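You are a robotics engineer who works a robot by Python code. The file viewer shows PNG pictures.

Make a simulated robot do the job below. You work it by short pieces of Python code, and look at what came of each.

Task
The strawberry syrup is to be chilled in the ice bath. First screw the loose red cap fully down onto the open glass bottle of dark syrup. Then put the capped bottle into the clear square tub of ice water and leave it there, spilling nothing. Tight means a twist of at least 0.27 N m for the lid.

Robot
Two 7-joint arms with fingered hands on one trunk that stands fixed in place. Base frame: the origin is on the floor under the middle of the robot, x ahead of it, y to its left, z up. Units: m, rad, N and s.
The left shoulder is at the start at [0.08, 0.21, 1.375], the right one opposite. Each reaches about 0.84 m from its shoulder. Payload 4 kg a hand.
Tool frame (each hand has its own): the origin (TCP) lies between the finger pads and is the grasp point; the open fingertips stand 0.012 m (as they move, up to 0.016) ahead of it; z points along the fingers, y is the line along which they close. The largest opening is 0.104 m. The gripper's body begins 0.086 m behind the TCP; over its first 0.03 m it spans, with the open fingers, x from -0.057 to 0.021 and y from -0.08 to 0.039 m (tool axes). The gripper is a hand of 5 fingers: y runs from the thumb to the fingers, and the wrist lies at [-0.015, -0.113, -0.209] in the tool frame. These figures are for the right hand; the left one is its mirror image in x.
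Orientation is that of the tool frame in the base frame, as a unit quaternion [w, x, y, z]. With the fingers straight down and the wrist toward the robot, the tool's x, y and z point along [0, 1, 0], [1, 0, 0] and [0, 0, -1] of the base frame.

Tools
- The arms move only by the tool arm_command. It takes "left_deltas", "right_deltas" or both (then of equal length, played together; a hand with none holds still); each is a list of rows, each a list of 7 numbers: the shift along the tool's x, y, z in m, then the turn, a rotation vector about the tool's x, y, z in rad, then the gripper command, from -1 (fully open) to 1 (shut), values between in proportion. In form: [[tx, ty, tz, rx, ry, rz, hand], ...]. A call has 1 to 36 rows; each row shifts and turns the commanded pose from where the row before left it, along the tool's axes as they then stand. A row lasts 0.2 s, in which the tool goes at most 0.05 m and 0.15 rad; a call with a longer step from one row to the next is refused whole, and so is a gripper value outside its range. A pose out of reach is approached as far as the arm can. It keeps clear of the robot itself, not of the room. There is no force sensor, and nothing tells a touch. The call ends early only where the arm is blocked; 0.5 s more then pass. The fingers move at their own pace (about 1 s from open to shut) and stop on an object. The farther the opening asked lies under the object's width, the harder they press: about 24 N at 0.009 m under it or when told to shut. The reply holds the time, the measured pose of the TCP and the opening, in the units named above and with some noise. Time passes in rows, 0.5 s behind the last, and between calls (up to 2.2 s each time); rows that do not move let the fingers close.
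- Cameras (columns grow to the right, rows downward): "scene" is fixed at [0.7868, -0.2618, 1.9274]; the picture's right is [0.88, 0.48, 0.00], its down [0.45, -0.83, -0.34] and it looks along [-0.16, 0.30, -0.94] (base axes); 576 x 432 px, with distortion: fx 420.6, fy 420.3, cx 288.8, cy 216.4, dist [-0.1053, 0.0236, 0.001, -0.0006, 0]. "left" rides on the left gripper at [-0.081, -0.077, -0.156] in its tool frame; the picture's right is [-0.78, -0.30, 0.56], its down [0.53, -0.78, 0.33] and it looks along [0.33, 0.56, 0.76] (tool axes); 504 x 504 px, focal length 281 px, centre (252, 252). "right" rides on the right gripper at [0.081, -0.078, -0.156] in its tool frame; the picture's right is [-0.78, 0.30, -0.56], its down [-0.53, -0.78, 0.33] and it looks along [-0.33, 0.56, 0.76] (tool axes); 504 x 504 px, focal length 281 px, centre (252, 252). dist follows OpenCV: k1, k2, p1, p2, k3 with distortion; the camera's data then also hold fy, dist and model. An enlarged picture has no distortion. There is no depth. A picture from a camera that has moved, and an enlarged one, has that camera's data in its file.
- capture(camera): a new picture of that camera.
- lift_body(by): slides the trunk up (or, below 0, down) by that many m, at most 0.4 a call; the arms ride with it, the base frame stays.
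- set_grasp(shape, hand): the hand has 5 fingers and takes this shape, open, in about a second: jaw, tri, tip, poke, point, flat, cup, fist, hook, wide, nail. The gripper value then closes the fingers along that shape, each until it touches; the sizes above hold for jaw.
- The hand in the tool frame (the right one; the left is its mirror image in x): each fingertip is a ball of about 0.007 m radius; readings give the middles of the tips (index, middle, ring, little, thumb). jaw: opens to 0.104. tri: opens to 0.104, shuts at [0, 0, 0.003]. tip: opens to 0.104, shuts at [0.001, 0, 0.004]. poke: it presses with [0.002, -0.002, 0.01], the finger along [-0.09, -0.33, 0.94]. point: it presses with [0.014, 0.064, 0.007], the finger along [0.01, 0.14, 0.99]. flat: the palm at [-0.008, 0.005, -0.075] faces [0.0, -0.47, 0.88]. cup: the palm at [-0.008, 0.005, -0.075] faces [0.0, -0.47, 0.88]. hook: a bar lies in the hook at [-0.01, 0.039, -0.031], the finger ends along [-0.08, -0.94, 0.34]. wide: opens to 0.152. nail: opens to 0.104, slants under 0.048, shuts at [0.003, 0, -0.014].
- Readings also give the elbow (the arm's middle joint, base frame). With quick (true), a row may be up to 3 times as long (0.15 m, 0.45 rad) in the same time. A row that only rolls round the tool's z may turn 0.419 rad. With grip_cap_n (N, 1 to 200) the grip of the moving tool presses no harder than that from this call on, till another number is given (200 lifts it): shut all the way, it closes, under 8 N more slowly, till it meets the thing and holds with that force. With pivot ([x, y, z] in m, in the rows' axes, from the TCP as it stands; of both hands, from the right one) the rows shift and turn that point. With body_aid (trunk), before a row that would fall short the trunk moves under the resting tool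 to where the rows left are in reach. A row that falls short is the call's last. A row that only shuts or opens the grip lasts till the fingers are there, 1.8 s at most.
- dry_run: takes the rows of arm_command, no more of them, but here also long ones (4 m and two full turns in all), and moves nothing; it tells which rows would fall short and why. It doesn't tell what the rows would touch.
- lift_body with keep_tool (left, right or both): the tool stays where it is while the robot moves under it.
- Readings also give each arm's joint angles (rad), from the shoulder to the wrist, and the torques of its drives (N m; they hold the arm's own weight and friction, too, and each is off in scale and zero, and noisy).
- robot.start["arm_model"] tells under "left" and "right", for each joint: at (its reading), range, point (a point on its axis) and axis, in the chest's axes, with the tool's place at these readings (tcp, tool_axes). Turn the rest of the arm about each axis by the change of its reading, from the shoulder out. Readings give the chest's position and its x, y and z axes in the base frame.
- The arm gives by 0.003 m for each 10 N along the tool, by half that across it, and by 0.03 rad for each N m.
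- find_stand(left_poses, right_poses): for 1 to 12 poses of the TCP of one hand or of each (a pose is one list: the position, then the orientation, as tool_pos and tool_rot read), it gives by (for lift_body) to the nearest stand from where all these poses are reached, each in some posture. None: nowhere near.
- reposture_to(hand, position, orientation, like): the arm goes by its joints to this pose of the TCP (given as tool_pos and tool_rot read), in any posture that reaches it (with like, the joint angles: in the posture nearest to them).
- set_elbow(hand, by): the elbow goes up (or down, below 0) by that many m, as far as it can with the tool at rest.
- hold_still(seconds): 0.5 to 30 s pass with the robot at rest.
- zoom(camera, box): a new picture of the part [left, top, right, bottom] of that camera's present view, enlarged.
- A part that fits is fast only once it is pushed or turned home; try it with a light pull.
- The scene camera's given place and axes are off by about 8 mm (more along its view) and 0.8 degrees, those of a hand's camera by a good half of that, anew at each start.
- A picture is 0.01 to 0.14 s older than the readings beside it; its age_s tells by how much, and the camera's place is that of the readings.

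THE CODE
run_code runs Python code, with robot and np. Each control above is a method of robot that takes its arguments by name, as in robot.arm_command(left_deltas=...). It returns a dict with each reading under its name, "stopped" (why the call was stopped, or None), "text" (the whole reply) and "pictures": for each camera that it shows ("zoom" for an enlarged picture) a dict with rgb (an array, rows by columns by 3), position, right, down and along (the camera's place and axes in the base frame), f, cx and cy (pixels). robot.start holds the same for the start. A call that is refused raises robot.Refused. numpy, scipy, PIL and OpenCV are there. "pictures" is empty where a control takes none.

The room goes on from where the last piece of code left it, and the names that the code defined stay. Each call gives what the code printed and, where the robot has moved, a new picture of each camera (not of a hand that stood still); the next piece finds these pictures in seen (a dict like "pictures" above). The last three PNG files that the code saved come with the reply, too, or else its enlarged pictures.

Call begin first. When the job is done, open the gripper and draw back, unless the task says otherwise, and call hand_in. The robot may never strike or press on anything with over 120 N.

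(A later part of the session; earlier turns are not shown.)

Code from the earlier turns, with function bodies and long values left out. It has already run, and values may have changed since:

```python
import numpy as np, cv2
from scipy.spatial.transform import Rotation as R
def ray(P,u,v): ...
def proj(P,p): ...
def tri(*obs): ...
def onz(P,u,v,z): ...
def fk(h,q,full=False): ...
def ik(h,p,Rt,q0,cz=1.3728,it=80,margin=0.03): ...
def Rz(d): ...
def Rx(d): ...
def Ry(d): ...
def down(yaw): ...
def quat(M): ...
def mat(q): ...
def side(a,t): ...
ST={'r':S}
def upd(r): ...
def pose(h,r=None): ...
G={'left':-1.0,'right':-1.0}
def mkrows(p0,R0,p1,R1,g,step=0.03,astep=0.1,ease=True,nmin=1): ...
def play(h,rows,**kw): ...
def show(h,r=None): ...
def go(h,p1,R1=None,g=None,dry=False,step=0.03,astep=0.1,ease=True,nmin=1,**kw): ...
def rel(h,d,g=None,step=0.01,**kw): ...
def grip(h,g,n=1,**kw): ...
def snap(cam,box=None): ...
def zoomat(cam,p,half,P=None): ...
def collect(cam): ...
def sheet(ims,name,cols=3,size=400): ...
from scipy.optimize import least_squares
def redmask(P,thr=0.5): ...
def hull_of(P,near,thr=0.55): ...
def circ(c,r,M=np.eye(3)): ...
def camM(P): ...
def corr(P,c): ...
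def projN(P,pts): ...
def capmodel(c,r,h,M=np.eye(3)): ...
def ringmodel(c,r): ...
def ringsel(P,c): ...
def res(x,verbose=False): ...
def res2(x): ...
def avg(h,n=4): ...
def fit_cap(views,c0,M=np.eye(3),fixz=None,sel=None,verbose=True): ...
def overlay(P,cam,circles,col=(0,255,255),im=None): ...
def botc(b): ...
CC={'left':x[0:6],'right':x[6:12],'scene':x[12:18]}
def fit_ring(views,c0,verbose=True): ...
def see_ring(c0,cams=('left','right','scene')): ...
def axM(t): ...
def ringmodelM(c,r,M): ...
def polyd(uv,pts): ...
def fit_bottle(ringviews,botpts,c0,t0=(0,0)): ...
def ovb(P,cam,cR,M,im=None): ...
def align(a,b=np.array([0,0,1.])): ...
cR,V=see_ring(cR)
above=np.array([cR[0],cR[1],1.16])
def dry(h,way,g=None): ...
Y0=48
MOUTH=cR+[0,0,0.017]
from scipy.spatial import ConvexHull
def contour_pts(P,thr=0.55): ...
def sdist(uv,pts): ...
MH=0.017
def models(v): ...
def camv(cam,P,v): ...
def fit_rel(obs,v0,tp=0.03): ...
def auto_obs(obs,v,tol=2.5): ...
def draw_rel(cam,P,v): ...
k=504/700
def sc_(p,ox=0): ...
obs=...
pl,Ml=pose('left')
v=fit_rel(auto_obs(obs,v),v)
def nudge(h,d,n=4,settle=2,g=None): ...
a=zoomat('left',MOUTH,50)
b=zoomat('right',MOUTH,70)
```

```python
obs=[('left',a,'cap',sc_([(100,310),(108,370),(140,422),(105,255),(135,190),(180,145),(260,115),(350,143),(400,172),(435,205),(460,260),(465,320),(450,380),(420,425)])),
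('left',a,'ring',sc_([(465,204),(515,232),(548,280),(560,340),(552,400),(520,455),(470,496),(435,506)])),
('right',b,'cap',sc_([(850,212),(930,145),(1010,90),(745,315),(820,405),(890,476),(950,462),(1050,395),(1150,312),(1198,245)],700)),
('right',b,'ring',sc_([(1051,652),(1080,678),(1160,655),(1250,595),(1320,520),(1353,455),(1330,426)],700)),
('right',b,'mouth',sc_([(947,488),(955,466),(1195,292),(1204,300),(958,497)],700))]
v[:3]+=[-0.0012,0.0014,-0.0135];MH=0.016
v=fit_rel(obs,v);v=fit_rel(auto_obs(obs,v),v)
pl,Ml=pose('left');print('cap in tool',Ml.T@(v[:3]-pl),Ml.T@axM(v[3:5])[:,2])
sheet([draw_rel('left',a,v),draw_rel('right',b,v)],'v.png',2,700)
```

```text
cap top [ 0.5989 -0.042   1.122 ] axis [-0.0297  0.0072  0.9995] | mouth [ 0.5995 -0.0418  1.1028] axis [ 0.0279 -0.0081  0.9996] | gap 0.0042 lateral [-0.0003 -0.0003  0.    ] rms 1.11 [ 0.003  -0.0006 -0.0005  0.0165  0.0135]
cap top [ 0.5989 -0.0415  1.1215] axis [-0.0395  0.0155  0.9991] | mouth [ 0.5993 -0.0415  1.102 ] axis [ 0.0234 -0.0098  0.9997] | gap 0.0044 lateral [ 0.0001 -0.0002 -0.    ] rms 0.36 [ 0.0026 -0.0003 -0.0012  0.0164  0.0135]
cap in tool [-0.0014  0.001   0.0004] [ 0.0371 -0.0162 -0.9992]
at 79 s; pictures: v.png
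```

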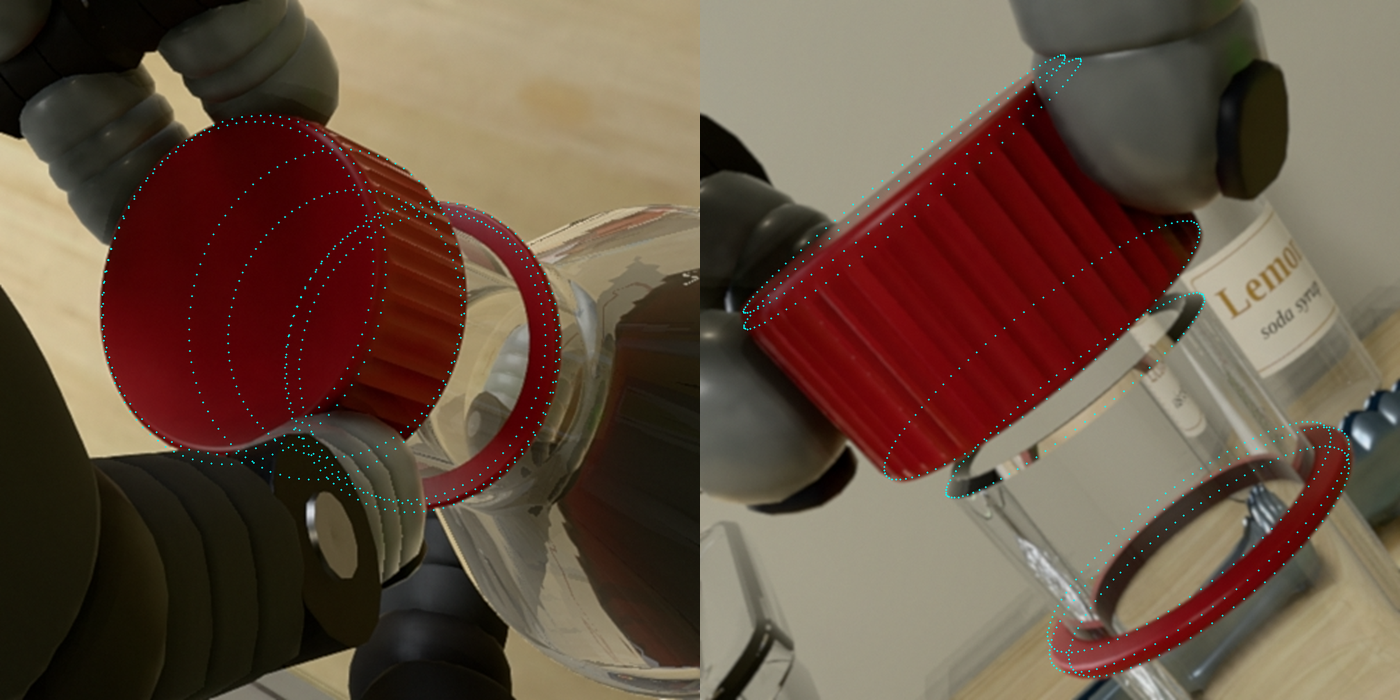

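```python
pl,Ml=pose('left')
piv=pl+Ml@[0,0.0005,0.013]
Rf=R.from_rotvec([0.018,0.046,0]).as_matrix()
rows=mkrows(pl,Ml,piv+Rf@(pl-piv),Rf@Ml,1,astep=0.02)+[[0,0,0,0,0,0,1]]*2
r=play('left',rows);show('left');t0=np.array(r['left_joint torques']);print(t0)
BOXR=None
def rview():
    return snap('right',[120,110,260,250])
ims=[rview()]
for i in range(5):
    r=nudge('left',[0,0,-0.0015],n=1,settle=2); ims.append(rview())
    if r['left_joint torques'][1]<t0[1]-2.0: break
sheet(ims,'v.png',3,450)
```

```text
left pos [ 0.5974 -0.0411  1.1217] z [-0.039  0.015 -0.999] y [ 0.67   0.742 -0.015] w 0.0244 q [-0.291, 1.614, -1.403, 0.714, 0.845, -1.873, 1.681] elb [0.3726, 0.1448, 1.2888] chest 1.2787 t 80.4
[ 0.43 16.92  1.88  0.73 -0.76 -0.06  0.09]
left [0.5983, -0.0415, 1.1194] tq [0.33, 16.79, 1.98, 0.74, -0.75, -0.11, 0.07] w 0.0241
left [0.5979, -0.0421, 1.1176] tq [0.25, 16.83, 1.92, 0.47, -0.76, -0.09, 0.06] w 0.0241
left [0.5979, -0.041, 1.1158] tq [0.2, 16.93, 1.94, 0.52, -0.76, -0.11, 0.06] w 0.024
left [0.5982, -0.0416, 1.1134] tq [0.31, 16.97, 1.96, 0.62, -0.77, -0.11, 0.06] w 0.0238
left [0.5976, -0.0416, 1.1128] tq [0.37, 16.54, 2.05, 0.82, -0.71, -0.07, 0.1] w 0.0239
at 84 s; pictures: scene, left, v.png
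```

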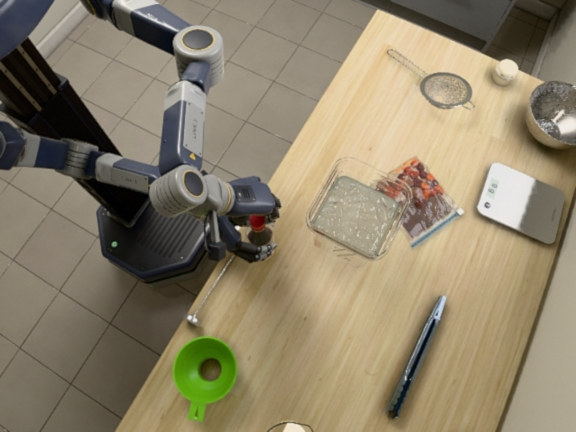

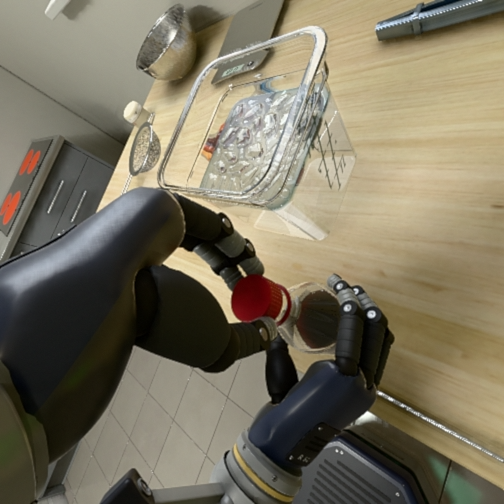

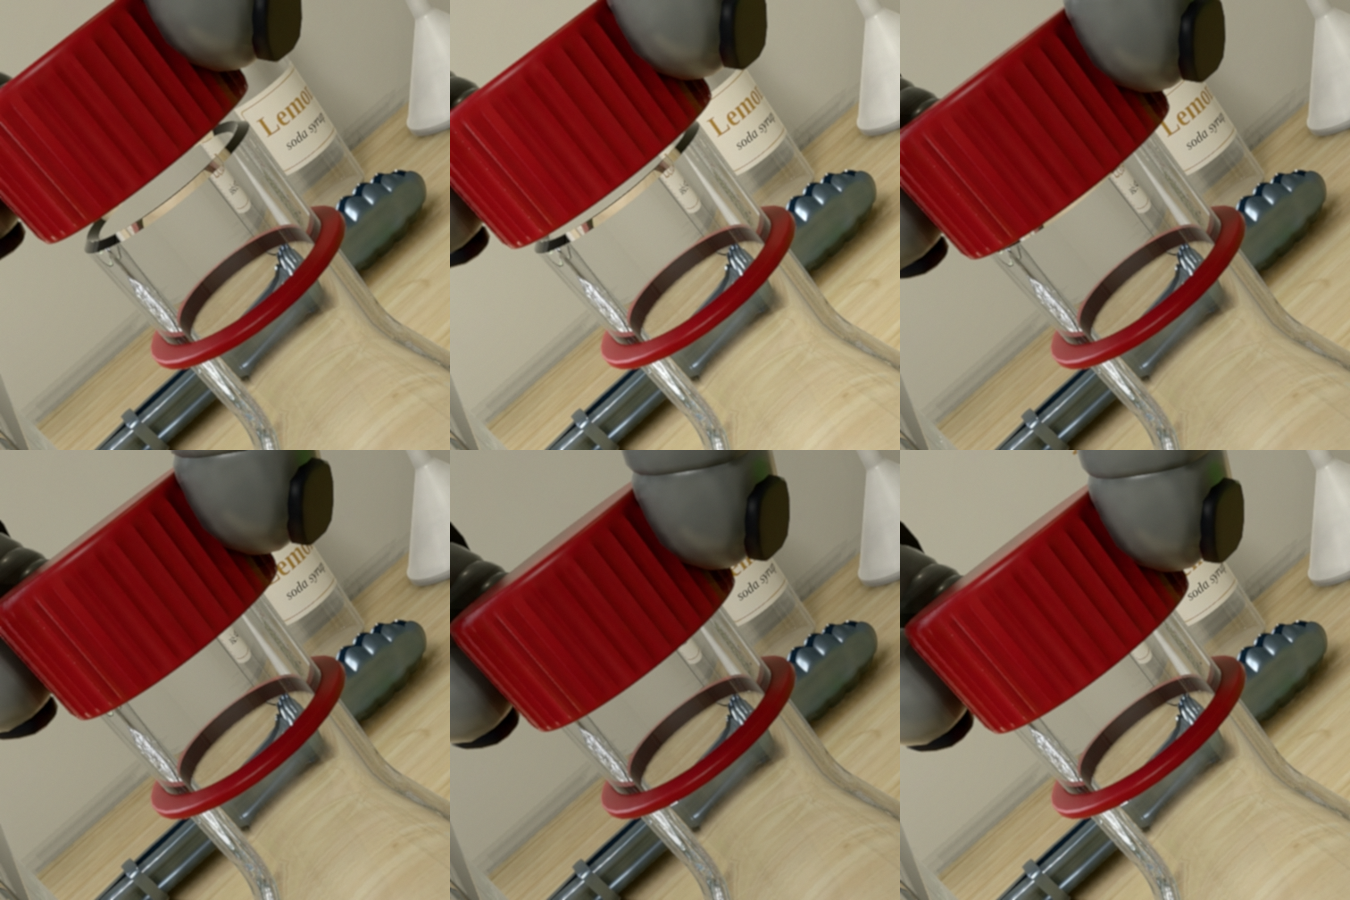

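```python
ims=[rview()]
for i in range(5):
    r=nudge('left',[0,0,-0.0012],n=1,settle=2); ims.append(rview()); print('   right',r['right_joint torques'],np.array(r['left_fingertips'])[[0,1,4]].tolist())
    if r['left_joint torques'][1]<t0[1]-1.8: break
sheet(ims,'v.png',3,450)
```

```text
left [0.5976, -0.0411, 1.1123] tq [0.34, 17.07, 1.95, 0.64, -0.78, -0.04, 0.08] w 0.0239
   right [0.19, 6.14, -0.42, 4.74, -0.6, 0.41, -0.2] [[-0.0085, 0.0198, 0.0042], [0.0086, 0.018, 0.0035], [-0.0016, -0.02, 0.0034]]
left [0.5975, -0.041, 1.1118] tq [0.29, 16.76, 1.99, 0.55, -0.75, -0.1, 0.06] w 0.0239
   right [-0.12, 5.69, -0.19, 4.65, -0.6, 0.37, -0.19] [[-0.0085, 0.0198, 0.0042], [0.0086, 0.018, 0.0035], [-0.0016, -0.02, 0.0034]]
left [0.597, -0.0416, 1.1094] tq [0.28, 17.15, 1.99, 0.64, -0.79, -0.05, 0.07] w 0.0239
   right [0.21, 6.11, -0.31, 4.54, -0.57, 0.39, -0.19] [[-0.0085, 0.0198, 0.0042], [0.0086, 0.018, 0.0035], [-0.0016, -0.02, 0.0034]]
left [0.5977, -0.0416, 1.1071] tq [-0.31, 17.39, 2.15, 1.08, -0.76, 0.45, 0.18] w 0.0239
   right [-0.32, 5.79, -0.89, 4.39, -0.42, 0.35, -0.28] [[-0.0085, 0.0198, 0.0042], [0.0086, 0.018, 0.0035], [-0.0016, -0.02, 0.0034]]
left [0.5979, -0.0419, 1.107] tq [-0.58, 16.93, 2.21, 0.68, -0.63, 0.57, 0.14] w 0.0239
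   right [-0.62, 6.11, -1.02, 4.26, -0.45, 0.52, -0.26] [[-0.0085, 0.0198, 0.0042], [0.0078, 0.0202, 0.0041], [-0.0016, -0.02, 0.0034]]
at 88 s; pictures: scene, left, v.png
```

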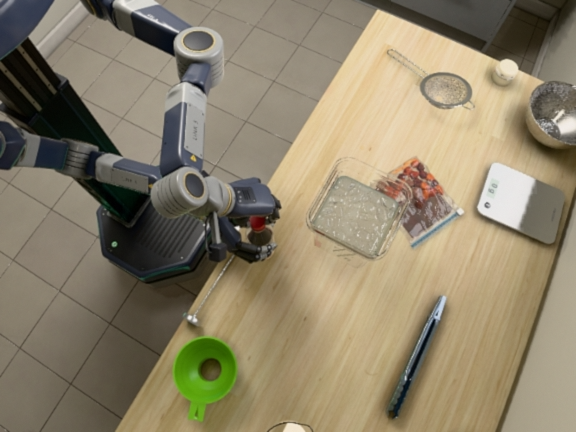

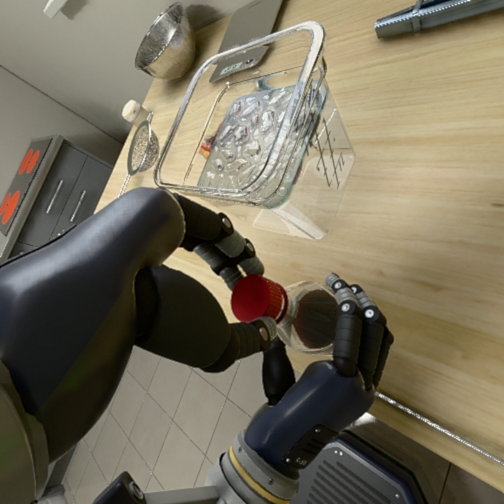

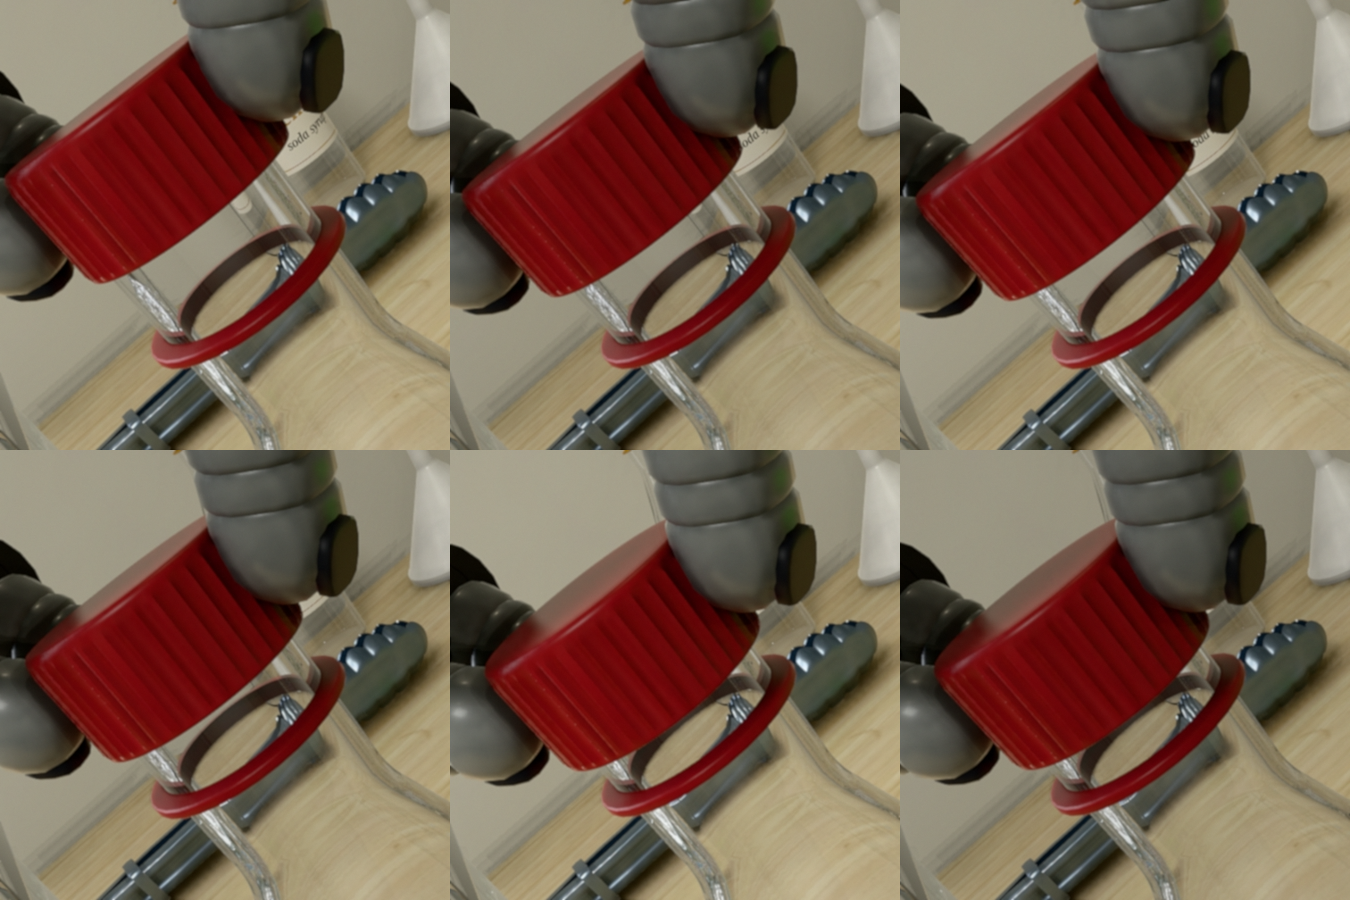

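```python
ims=[rview()]
for i in range(2):
    r=nudge('left',[0,0,-0.001],n=1,settle=2); ims.append(rview()); print('   right',r['right_joint torques'],np.array(r['left_fingertips'])[[0,1,4]].tolist())
    if r['left_joint torques'][1]<t0[1]-1.2: break
a=zoomat('left',MOUTH,50);b=rview()
sheet(ims+[a],'v.png',2,550)
```

```text
left [0.5975, -0.0415, 1.1067] tq [-0.35, 16.2, 1.92, 0.22, -0.44, 0.51, 0.07] w 0.0242
   right [-0.58, 6.42, -0.83, 4.47, -0.53, 0.47, -0.2] [[-0.0085, 0.0198, 0.0042], [0.0078, 0.0183, 0.0039], [-0.0016, -0.02, 0.0034]]
left [0.5975, -0.0411, 1.1075] tq [-0.43, 14.66, 1.78, 0.35, -0.26, 0.64, 0.09] w 0.0243
   right [-0.65, 6.23, -0.85, 4.58, -0.47, 0.54, -0.23] [[-0.0089, 0.0197, 0.0028], [0.0092, 0.0184, 0.0043], [-0.0016, -0.02, 0.0034]]
at 90 s; pictures: scene, v.png
```

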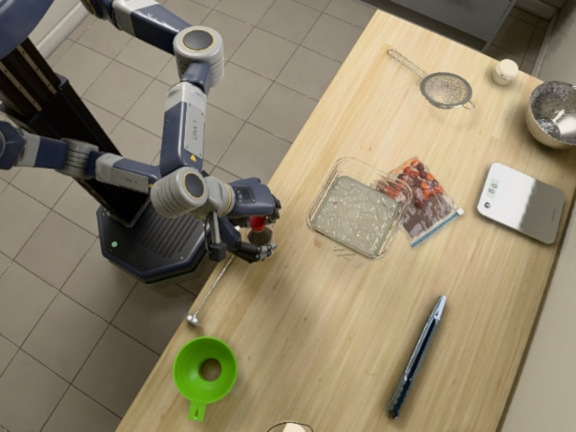

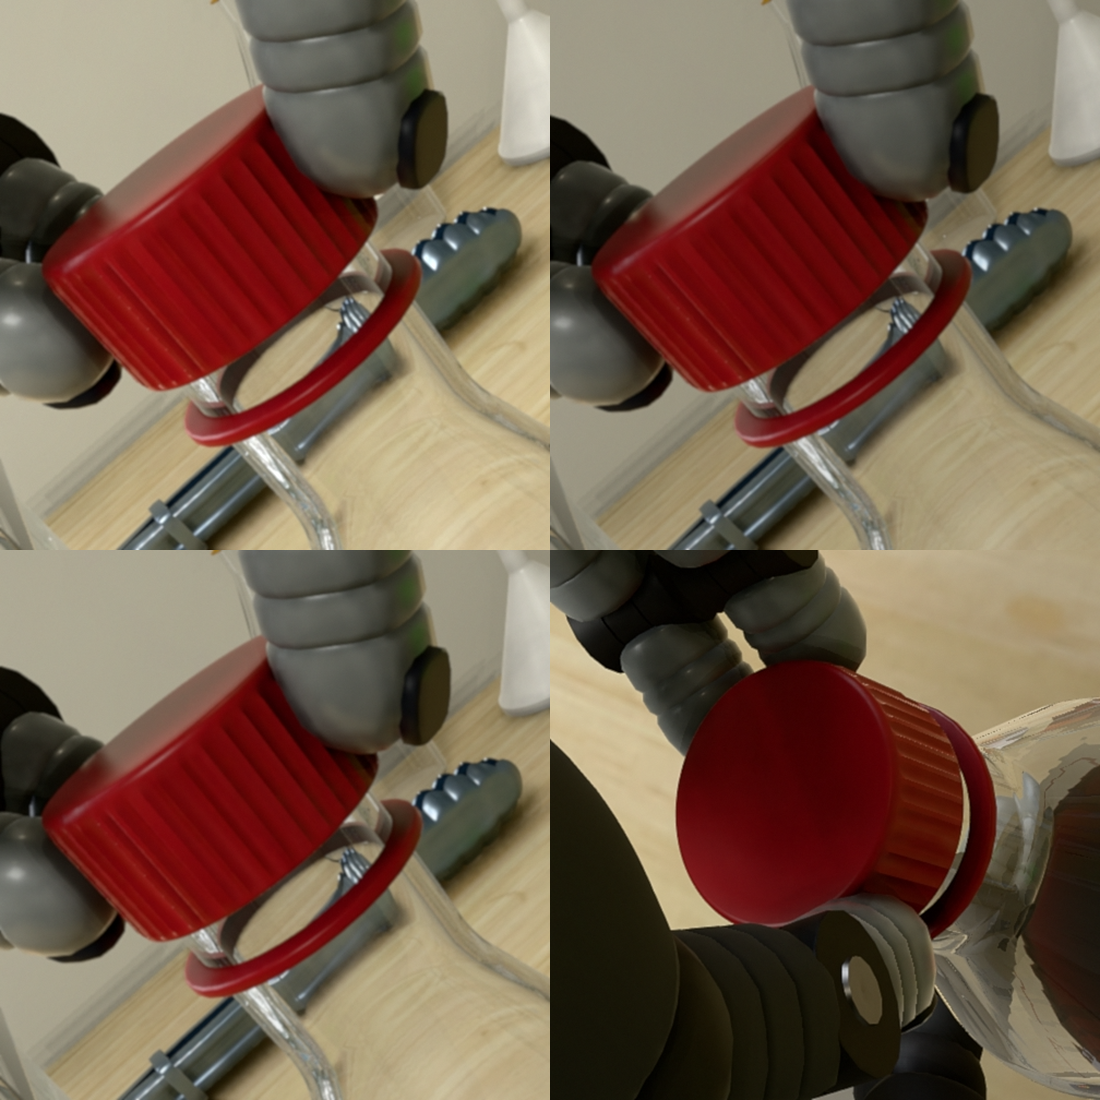

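```python
def twist(deg,c_tool,n_world=np.array([0.008,-0.003,1.]),dz=0.0,rate=0.09,g=None,settle=1,**kw):
    p,M=pose('left');g=G['left'] if g is None else g
    n=M.T@(n_world/np.linalg.norm(n_world));N=max(1,int(np.ceil(abs(np.radians(deg))/rate)))
    rv=n*np.radians(deg)/N;Rr=R.from_rotvec(rv).as_matrix();sh=(np.eye(3)-Rr)@np.array(c_tool)+n*dz/N
    rows=[[float(t) for t in np.r_[sh,rv,g]]]*N+[[0,0,0,0,0,0,g]]*settle
    r=play('left',rows,**kw);p,M=pose('left')
    print('yaw %.1f'%np.degrees(np.arctan2(M[1,1],M[0,1])),p,'w',r['left_grip_width'],'Ltq',r['left_joint torques'],'Rtq',r['right_joint torques'],'R',r['right_tool_pos'],r['right_grip_width'],'chest',r['chest position'][2])
    return r
CT_=np.array([-0.0005,0.0005,0.005])
def lab(): return snap('right',[270,330,390,450])
ims=[rview()];ls=[lab()]
for i in range(3):
    twist(-45,CT_,dz=-0.0003); ims.append(rview());ls.append(lab())
sheet(ims+ls,'v.png',4,400)
show('left')
```

```text
yaw 3.2 [ 0.5972 -0.0422  1.1069] w 0.0246 Ltq [-0.15, 13.27, 3.66, 0.35, -0.31, 0.87, 0.06] Rtq [-0.51, 6.84, -0.89, 4.01, -0.55, 0.69, -0.2] R [0.6183, -0.0269, 0.9991] 0.0419 chest 1.2782
yaw -42.1 [ 0.5973 -0.0412  1.1065] w 0.0241 Ltq [-0.3, 13.16, 4.11, 1.0, 0.11, 1.08, 0.05] Rtq [-1.44, 5.68, -0.95, 4.19, -0.43, 0.62, -0.22] R [0.6181, -0.0267, 0.9991] 0.0419 chest 1.2793
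yaw -87.2 [ 0.5974 -0.0412  1.1061] w 0.0238 Ltq [-1.05, 15.78, 3.26, 2.2, 0.96, 0.52, 0.04] Rtq [-0.4, 6.32, -0.74, 3.95, -0.52, 0.62, -0.26] R [0.6181, -0.0268, 0.9991] 0.0419 chest 1.2836
left pos [ 0.5974 -0.0412  1.1061] z [ 0.018  0.016 -1.   ] y [ 0.048 -0.999 -0.016] w 0.0238 q [0.084, 1.466, -1.122, 0.775, 1.648, -1.384, -0.901] elb [0.3755, 0.2544, 1.2435] chest 1.2836 t 96.4
at 96 s; pictures: scene, left, v.png
```

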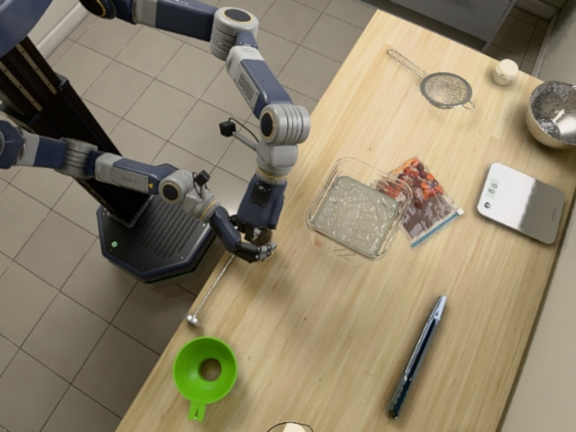

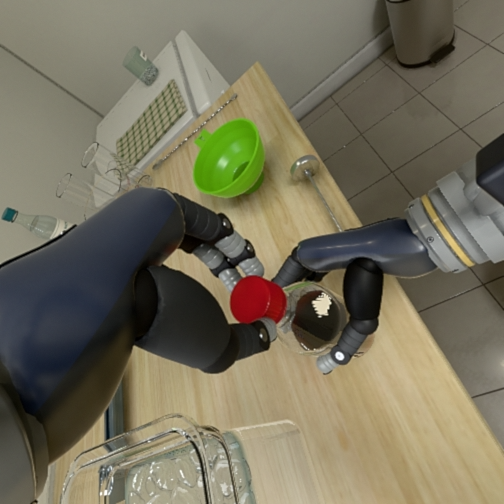

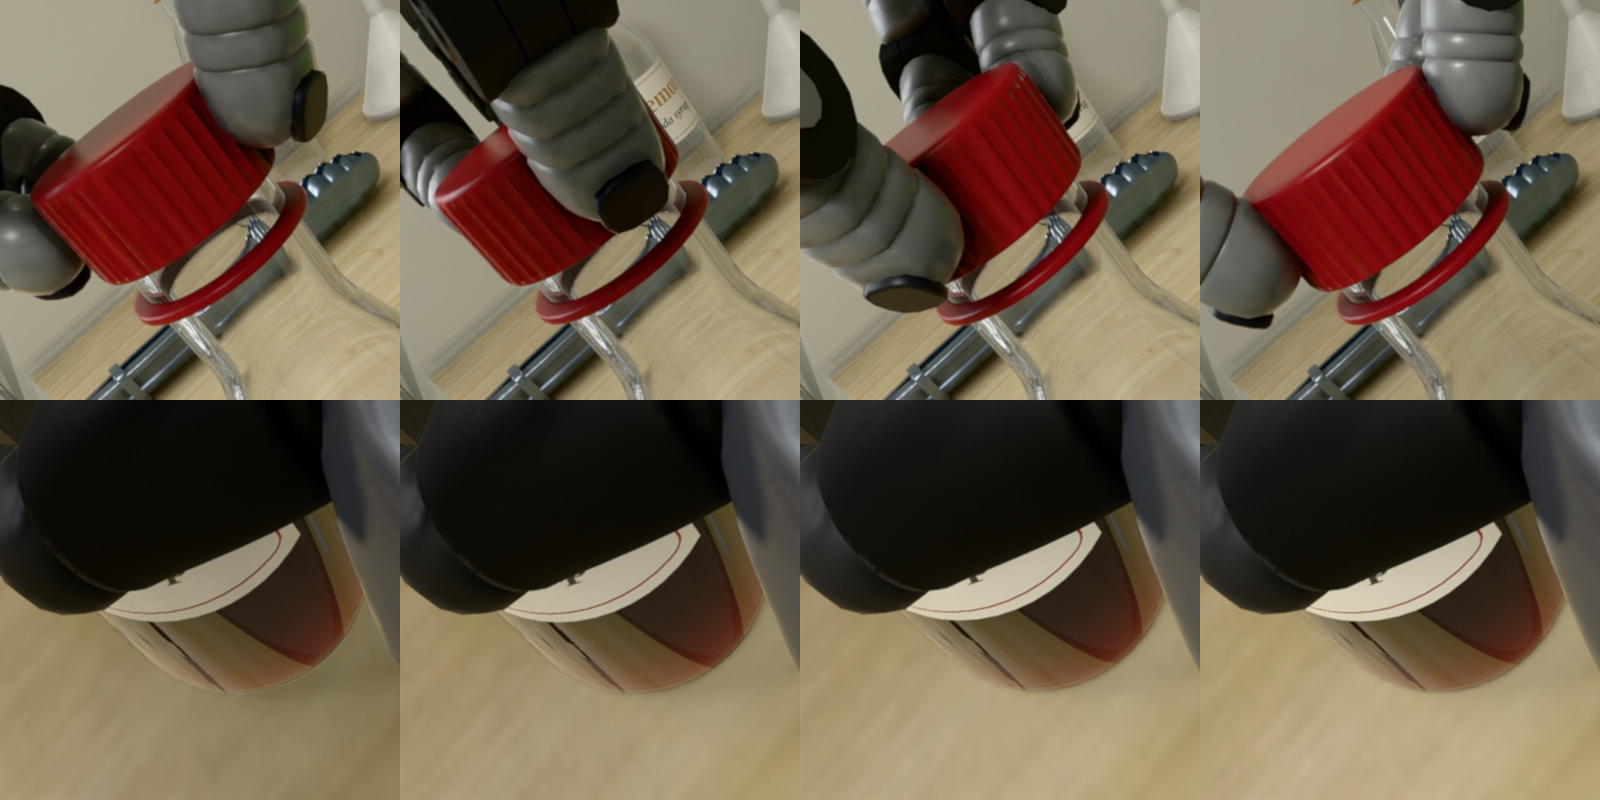

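```python
AX=np.array([0.5977,-0.0413])
def rewind(z,yaw=48):
    r=play('left',[[0,0,0,0,0,0,0.0]]); 
    p,M=pose('left');y=np.degrees(np.arctan2(M[1,1],M[0,1]))
    rows=mkrows(p,M,[AX[0],AX[1],z+0.004],down(y),0.0,step=0.005,astep=0.05)
    rows+=[[0,0,0,0,0,float(-np.radians(yaw-y)/18),0.0]]*18+[[0,0,0,0,0,0,0.0]]
    play('left',rows);show('left')
    go('left',[AX[0],AX[1],z],down(yaw),step=0.004,astep=0.05)
    play('left',[[0,0,0,0,0,0,0.0]]*2);show('left')
r=play('left',[[0,0,0,0,0,0,0.0]]); free1=rview();print(r['left_grip_width'])
rewind(1.1035)
a=zoomat('left',MOUTH,60);b=rview()
sheet([free1,b,a],'v.png',3,500)
```

```text
0.0522
left pos [ 0.5972 -0.0415  1.1067] z [ 0.003  0.001 -1.   ] y [0.667 0.745 0.003] w 0.0518 q [-0.265, 1.593, -1.436, 0.78, 0.848, -1.847, 1.759] elb [0.3732, 0.1501, 1.2823] chest 1.2783 t 102.7
left pos [ 0.5981 -0.0421  1.1031] z [ 0.003  0.001 -1.   ] y [0.668 0.744 0.003] w 0.0518 q [-0.267, 1.587, -1.438, 0.78, 0.846, -1.841, 1.761] elb [0.3735, 0.1513, 1.2768] chest 1.2783 t 103.6
left pos [ 0.5981 -0.0418  1.103 ] z [ 0.003  0.001 -1.   ] y [0.668 0.744 0.003] w 0.0518 q [-0.265, 1.587, -1.438, 0.78, 0.845, -1.841, 1.761] elb [0.3735, 0.1513, 1.2768] chest 1.2783 t 104.0
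at 104 s; pictures: scene, left, v.png
```

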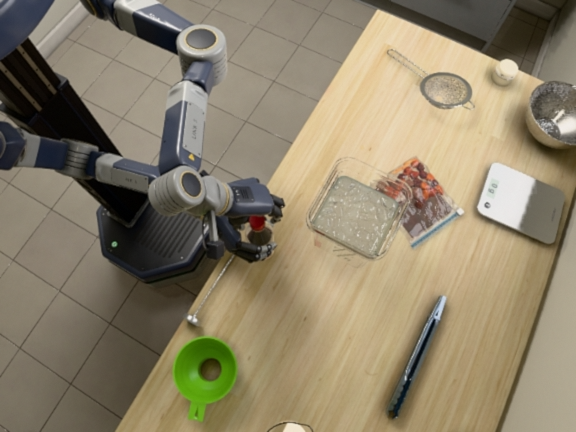

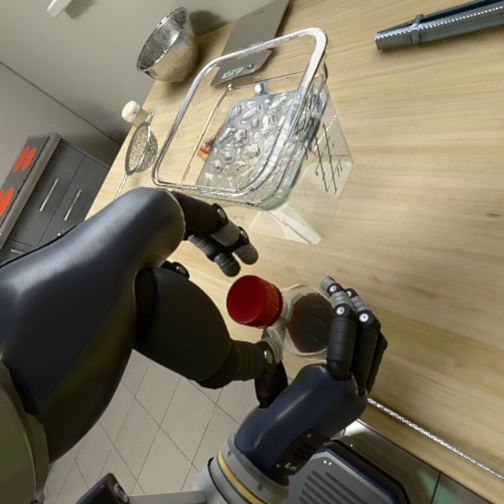

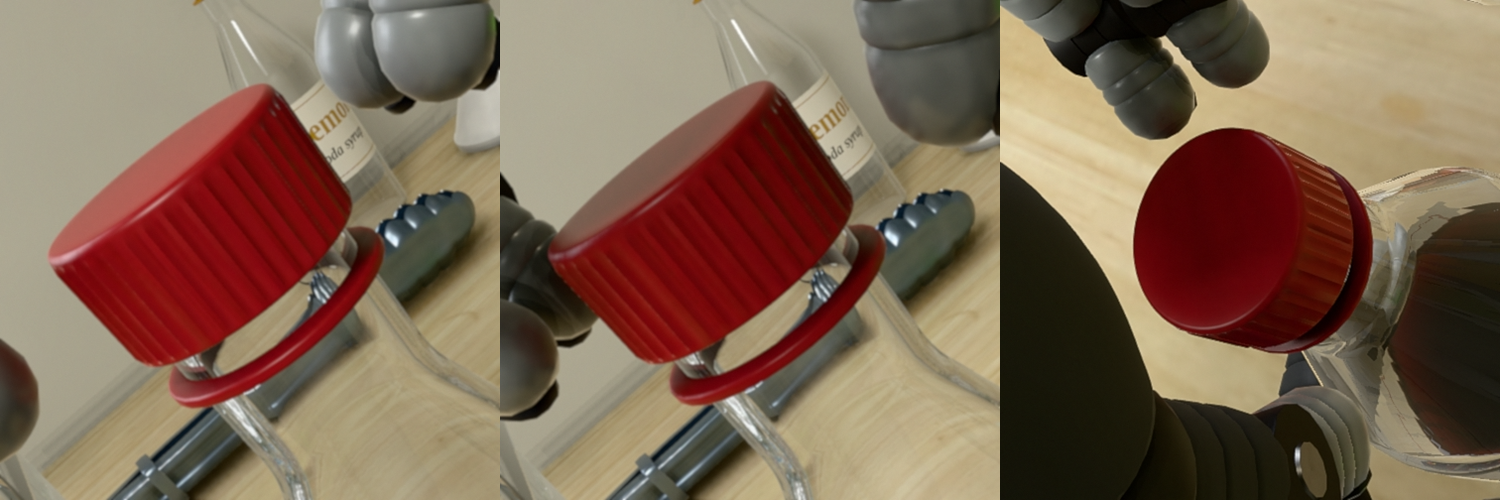

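```python
pl,Ml=pose('left')
tq_free48=np.array(ST['r']['left_joint torques'])
r=grip('left',1.0,n=1,grip_cap_n=10); r=grip('left',1.0,n=2,grip_cap_n=200);print(tq_free48,r['left_joint torques'],r['right_joint torques'])
def lview(): return snap('left',[215,258,300,343])
LOG=[]
def rec(r):
    LOG.append({'r':r,'rv':rview(),'lv':lview(),'lab':lab()})
rec(r)
CT_=np.array([0.0,0.0005,0.004])
for i in range(8):
    r=twist(-17,CT_,dz=-0.00013,rate=0.08);rec(r)
sheet([l['rv'] for l in LOG],'v.png',5,320);sheet([l['lv'] for l in LOG],'w.png',5,320);sheet([l['lab'] for l in LOG[::4]],'x.png',3,320)
```

```text
left w 0.0278 [[-0.0094, 0.02, 0.0042], [0.009, 0.0212, 0.0048], [0.0254, -0.0071, -0.0571], [0.0363, -0.0079, -0.064], [0.0001, -0.0207, 0.0032]]
left w 0.0277 [[-0.0093, 0.0192, 0.0028], [0.0083, 0.0197, 0.003], [0.0254, -0.0059, -0.0641], [0.0364, -0.0064, -0.068], [-0.0007, -0.0203, 0.0023]]
[ 0.28 16.73  2.17  0.36 -0.77 -0.1   0.04] [0.37, 17.12, 2.26, 0.34, -0.81, -0.21, 0.02] [0.49, 5.49, 0.09, 4.31, -0.47, 0.24, -0.14]
yaw 31.2 [ 0.5981 -0.0415  1.1043] w 0.0274 Ltq [0.37, 16.48, 3.52, 0.5, -0.89, 0.01, -0.01] Rtq [0.13, 5.18, -0.05, 4.37, -0.37, 0.12, -0.16] R [0.6184, -0.0266, 0.9987] 0.0416 chest 1.28
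yaw 13.8 [ 0.5985 -0.0429  1.1036] w 0.0266 Ltq [0.32, 15.84, 3.91, -0.07, -1.0, 0.27, 0.06] Rtq [-0.13, 4.85, 0.12, 4.52, -0.47, -0.02, -0.27] R [0.6188, -0.0267, 0.9987] 0.0416 chest 1.2797
yaw -3.1 [ 0.5986 -0.0412  1.1032] w 0.026 Ltq [0.21, 15.94, 4.71, -0.14, -0.91, 0.47, 0.03] Rtq [0.26, 5.6, 0.0, 3.67, -0.59, 0.16, -0.16] R [0.6187, -0.0265, 0.9987] 0.0416 chest 1.2788
yaw -20.2 [ 0.5987 -0.0416  1.1031] w 0.0253 Ltq [0.69, 15.23, 5.07, 0.22, -0.98, 1.0, 0.12] Rtq [-0.22, 5.26, -0.35, 3.93, -0.51, 0.24, -0.16] R [0.6189, -0.0266, 0.9987] 0.0416 chest 1.2756
yaw -37.1 [ 0.5989 -0.0412  1.1031] w 0.024 Ltq [0.81, 15.14, 5.42, 0.28, -0.52, 1.5, 0.0] Rtq [-0.86, 5.53, -0.63, 4.04, -0.33, 0.25, -0.29] R [0.6185, -0.0268, 0.9991] 0.0417 chest 1.2756
yaw -54.3 [ 0.599  -0.0407  1.103 ] w 0.0234 Ltq [0.28, 15.7, 5.31, 0.61, -0.15, 1.52, -0.04] Rtq [-0.82, 5.42, -0.42, 3.6, -0.49, 0.27, -0.2] R [0.6186, -0.0269, 0.9991] 0.0417 chest 1.2753
yaw -70.8 [ 0.5986 -0.041   1.1031] w 0.0232 Ltq [0.05, 17.02, 4.8, 1.59, 0.42, 1.39, -0.12] Rtq [-1.27, 6.13, -0.34, 3.68, -0.5, 0.3, -0.21] R [0.6187, -0.0272, 0.999] 0.0417 chest 1.2753
yaw -87.4 [ 0.5989 -0.0411  1.1031] w 0.0234 Ltq [-0.47, 18.27, 4.29, 3.05, 1.24, 0.95, -0.07] Rtq [-0.76, 6.29, -0.35, 4.05, -0.6, 0.55, -0.18] R [0.6187, -0.0272, 0.9981] 0.0415 chest 1.2739
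at 117 s; pictures: scene, left, v.png, w.png, x.png
```

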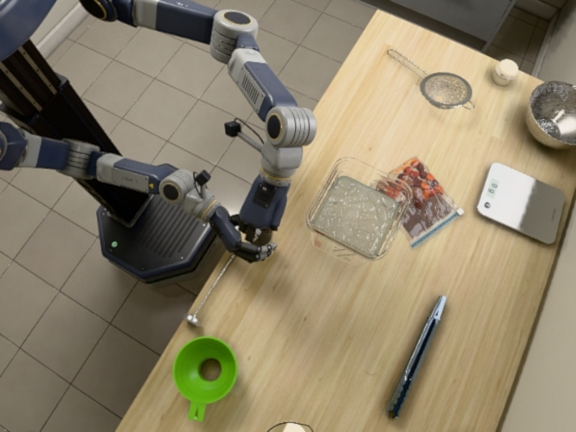

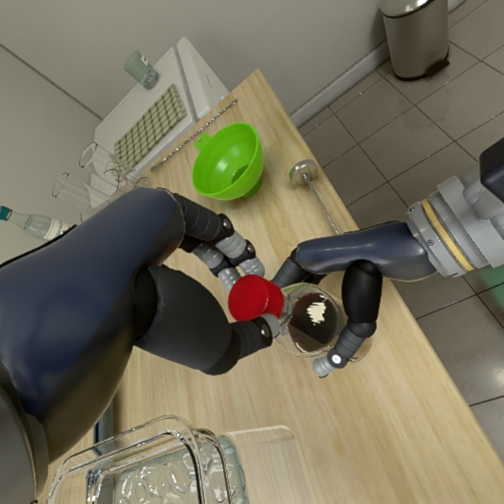

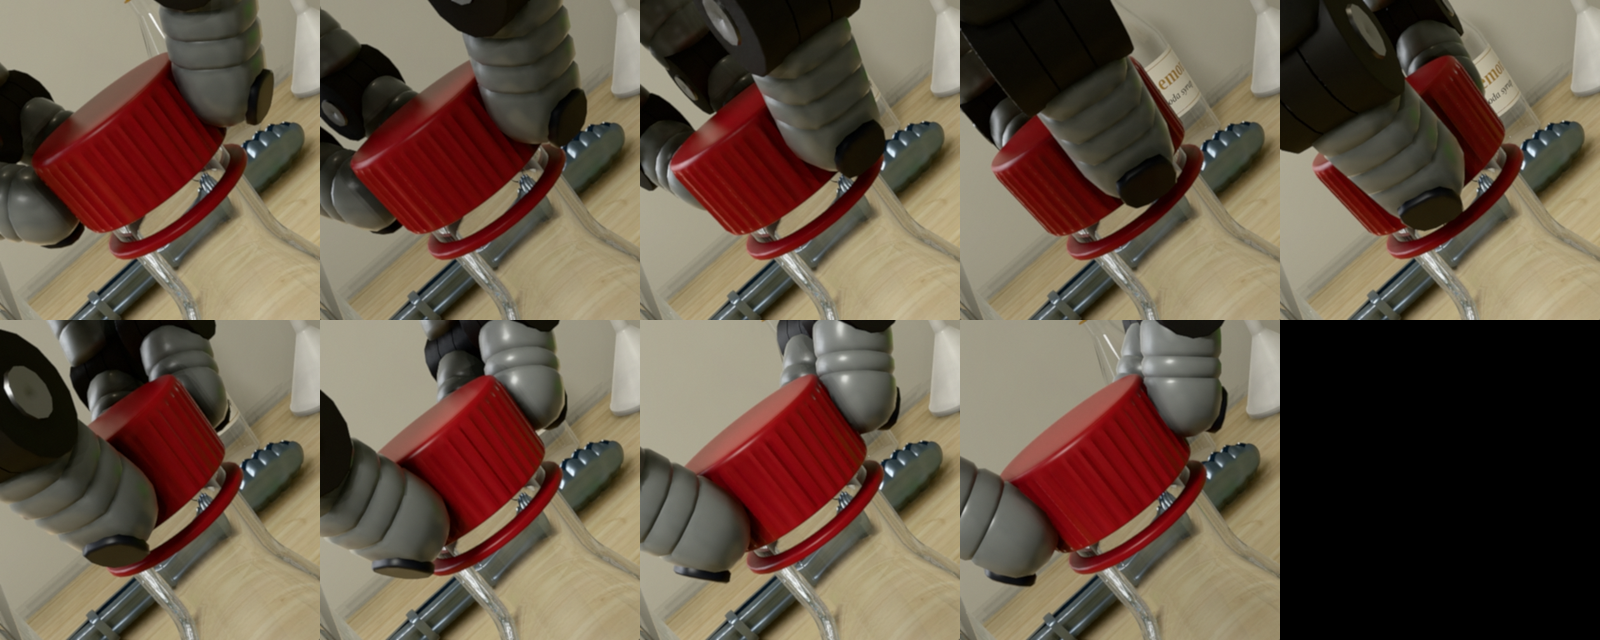

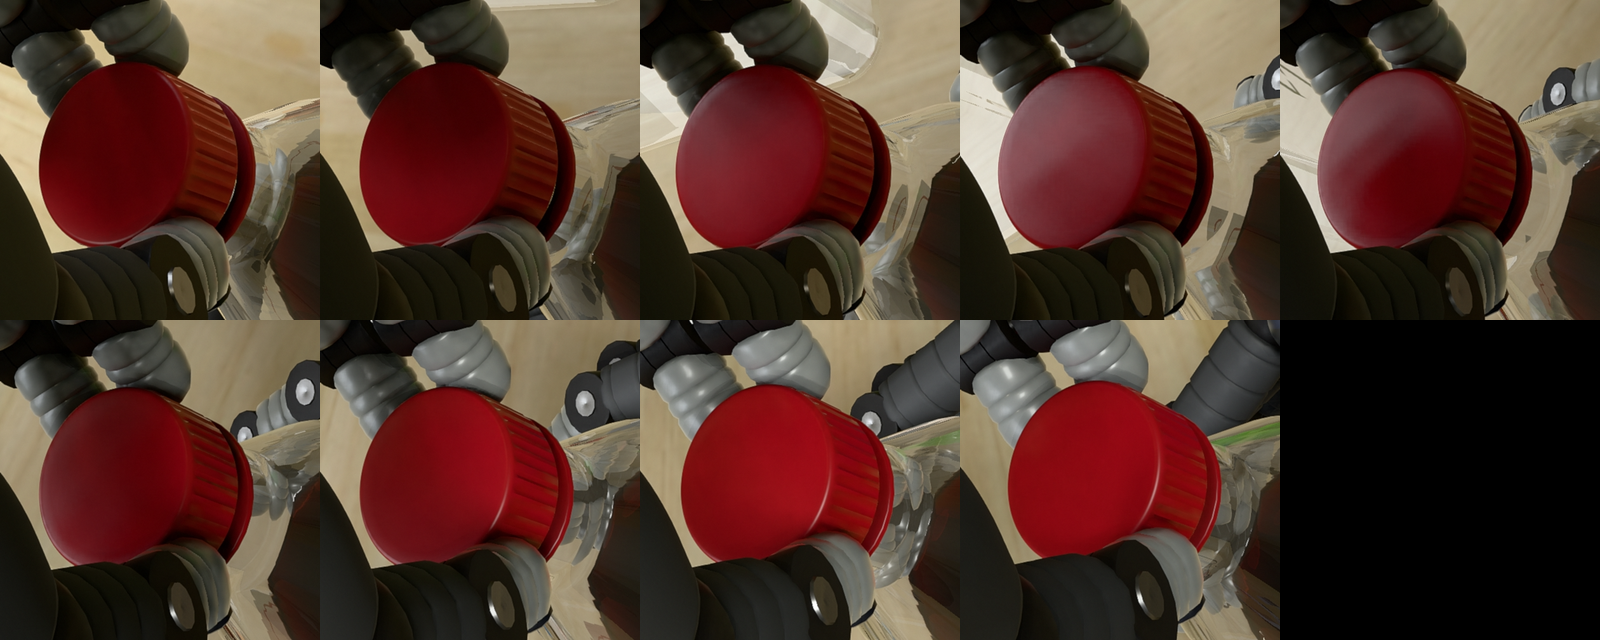

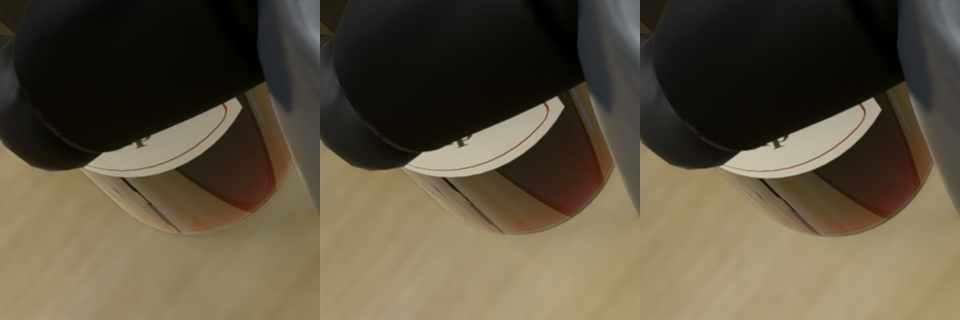

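```python
r=play('left',[[0,0,0,0,0,0,0.0]]); free2=rview();print(r['left_joint torques'],r['right_joint torques'])
def cap_height(P):
    # cap and ring outlines in the right camera only: shared axis
    C=contour_pts(P,0.6)
    vv=v.copy()
    def mk(u):
        Mb=axM(u[3:5]);ring=u[:3];top=ring+u[5]*Mb[:,2]
        Q=camv('right',P,v)
        return projN(Q,capmodel(top,.0163,.015,Mb)),projN(Q,ringmodelM(ring,.0166,Mb))
    u=np.r_[v[5:8],v[8:10],0.019]
    for tol in (14,8,4,2.5):
        uc,ur=mk(u);dc=sdist(uc,C);dr=sdist(ur,C)
        cc=C[(np.abs(dc)<tol)&(dr>6)][::3];ctr=ur.mean(0);dn=ctr-uc.mean(0);dn/=np.linalg.norm(dn)
        cr=C[(np.abs(dr)<tol)&(dc>10)&((C-ctr)@dn>0)][::3]
        def f(u):
            uc,ur=mk(u);return np.r_[sdist(uc,cc),sdist(ur,cr),(u[:3]-v[5:8])/0.003]
        s=least_squares(f,u,x_scale=[.001]*3+[.01]*2+[.001],loss='soft_l1');u=s.x
    print('cap top above ring centre %.5f'%u[5],'gap to ring top %.5f'%(u[5]-.015-.0014),u[:5],'rms %.2f'%s.fun.std(),len(cc),len(cr))
    return u
cap_height(free1);cap_height(free2)
AX=np.array([0.5980,-0.0414])
rewind(1.102)
sheet([free1,free2,rview()],'v.png',3,500)
```

```text
[0.32, 16.41, 3.19, 2.09, 0.73, 0.55, 0.06] [0.43, 5.53, -0.14, 4.34, -0.47, 0.33, -0.17]
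cap top above ring centre 0.02077 gap to ring top 0.00437 [ 0.5994 -0.042   1.0858  0.0059  0.0227] rms 0.76 86 82
cap top above ring centre 0.01957 gap to ring top 0.00317 [ 0.5988 -0.041   1.0863  0.0002  0.0158] rms 0.59 152 83
left pos [ 0.5988 -0.0425  1.1043] z [ 0.006 -0.    -1.   ] y [0.668 0.744 0.004] w 0.0521 q [-0.262, 1.599, -1.445, 0.785, 0.859, -1.84, 1.759] elb [0.3735, 0.1506, 1.279] chest 1.2757 t 122.8
left pos [ 0.5977 -0.0414  1.1025] z [-0.006  0.    -1.   ] y [ 0.67   0.742 -0.004] w 0.0521 q [-0.265, 1.595, -1.443, 0.775, 0.862, -1.841, 1.749] elb [0.3765, 0.1515, 1.2816] chest 1.2758 t 123.7
left pos [ 0.5977 -0.0414  1.1028] z [-0.007  0.003 -1.   ] y [ 0.67   0.742 -0.003] w 0.0521 q [-0.265, 1.595, -1.445, 0.773, 0.862, -1.841, 1.749] elb [0.377, 0.1505, 1.2802] chest 1.2758 t 124.2
at 124 s; pictures: scene, left, v.png
```

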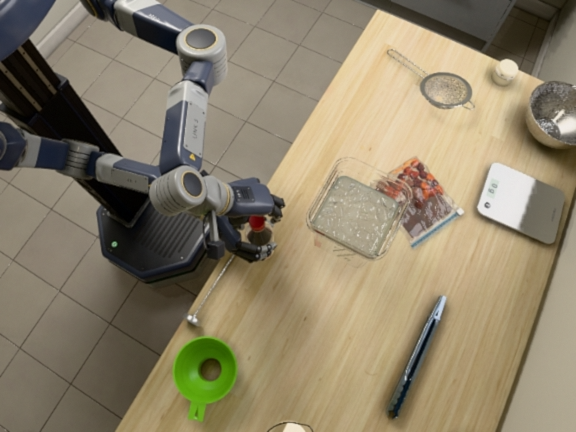

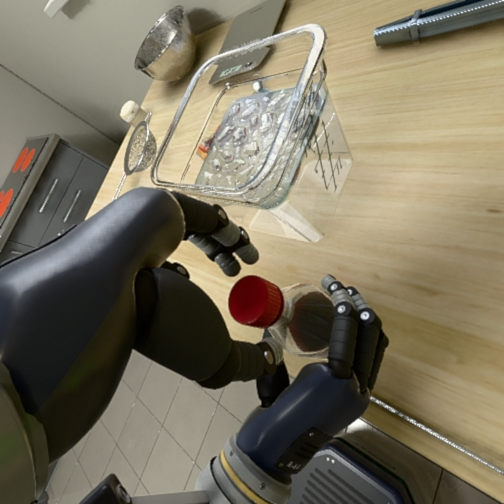

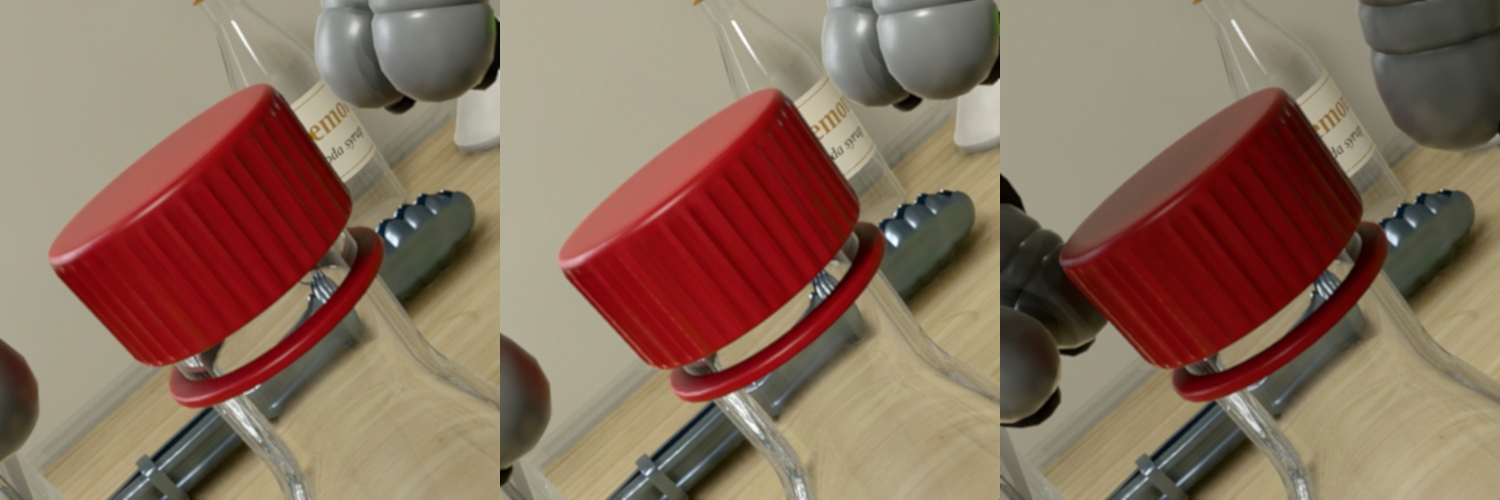

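```python
def wrench(h,r,tq0):
    q=r[h+'_joint angles'];pos,Rc,pts,axs=fk(h,q,True)
    J=np.vstack([np.cross(axs,pos-pts).T,axs.T]);sig=np.array([.35,.4,.3,.3,.06,.06,.03])
    A=np.vstack([J.T/sig[:,None],np.diag([1/10]*3+[1/.15,1/.15,1/1.])]);bb=np.r_[(np.array(r[h+'_joint torques'])-tq0)/sig,np.zeros(6)]
    return np.linalg.lstsq(A,bb,rcond=None)[0]
LOG2=LOG;LOG=[]
r=grip('left',1.0,n=1,grip_cap_n=10); r=grip('left',1.0,n=2,grip_cap_n=200);rec(r)
for i in range(8):
    r=twist(-17,CT_,dz=-0.00013,rate=0.08);rec(r)
    W=wrench('left',r,np.array(LOG2[i+1]['r']['left_joint torques']));print('    wrench vs last stroke',W.round(2),np.array(r['left_fingertips'])[[0,1,4]].tolist())
    if W[5]<-0.25: break
sheet([l['rv'] for l in LOG],'v.png',5,320);sheet([l['lv'] for l in LOG],'w.png',5,320);sheet([l['lab'] for l in (LOG[0],LOG[-1])],'x.png',2,320)
```

```text
left w 0.0271 [[-0.0087, 0.019, 0.0037], [0.0079, 0.0186, 0.0028], [0.0254, -0.0075, -0.06], [0.0352, -0.0085, -0.0651], [0.0006, -0.0225, 0.003]]
left w 0.0227 [[-0.0098, 0.0177, 0.0045], [0.0089, 0.0194, 0.0038], [0.0247, -0.0059, -0.065], [0.036, -0.0065, -0.0694], [0.0006, -0.0208, 0.0024]]
yaw 31.6 [ 0.5964 -0.0404  1.1026] w 0.021 Ltq [-1.21, 15.39, 3.19, 0.46, -0.37, 0.58, -0.07] Rtq [-0.55, 6.16, -0.29, 4.08, -0.47, 0.28, -0.25] R [0.6191, -0.0289, 0.9984] 0.0417 chest 1.2787
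    wrench vs last stroke [ 0.65 -2.62 -2.76  0.06  0.07 -0.08] [[-0.0098, 0.0177, 0.0045], [0.0093, 0.0165, 0.0021], [-0.0049, -0.0213, 0.0031]]
yaw 14.7 [ 0.5977 -0.0413  1.1025] w 0.0208 Ltq [-0.24, 15.8, 4.14, 0.37, -0.77, 0.47, -0.23] Rtq [-0.13, 5.42, -0.01, 4.91, -0.47, 0.33, -0.09] R [0.6195, -0.0287, 0.9983] 0.0416 chest 1.2792
    wrench vs last stroke [-0.69 -0.14  0.25 -0.03  0.05 -0.37] [[-0.0107, 0.0176, 0.0041], [0.0102, 0.0168, 0.0039], [-0.0042, -0.0197, 0.0033]]
at 130 s; pictures: scene, left, v.png, w.png, x.png
```

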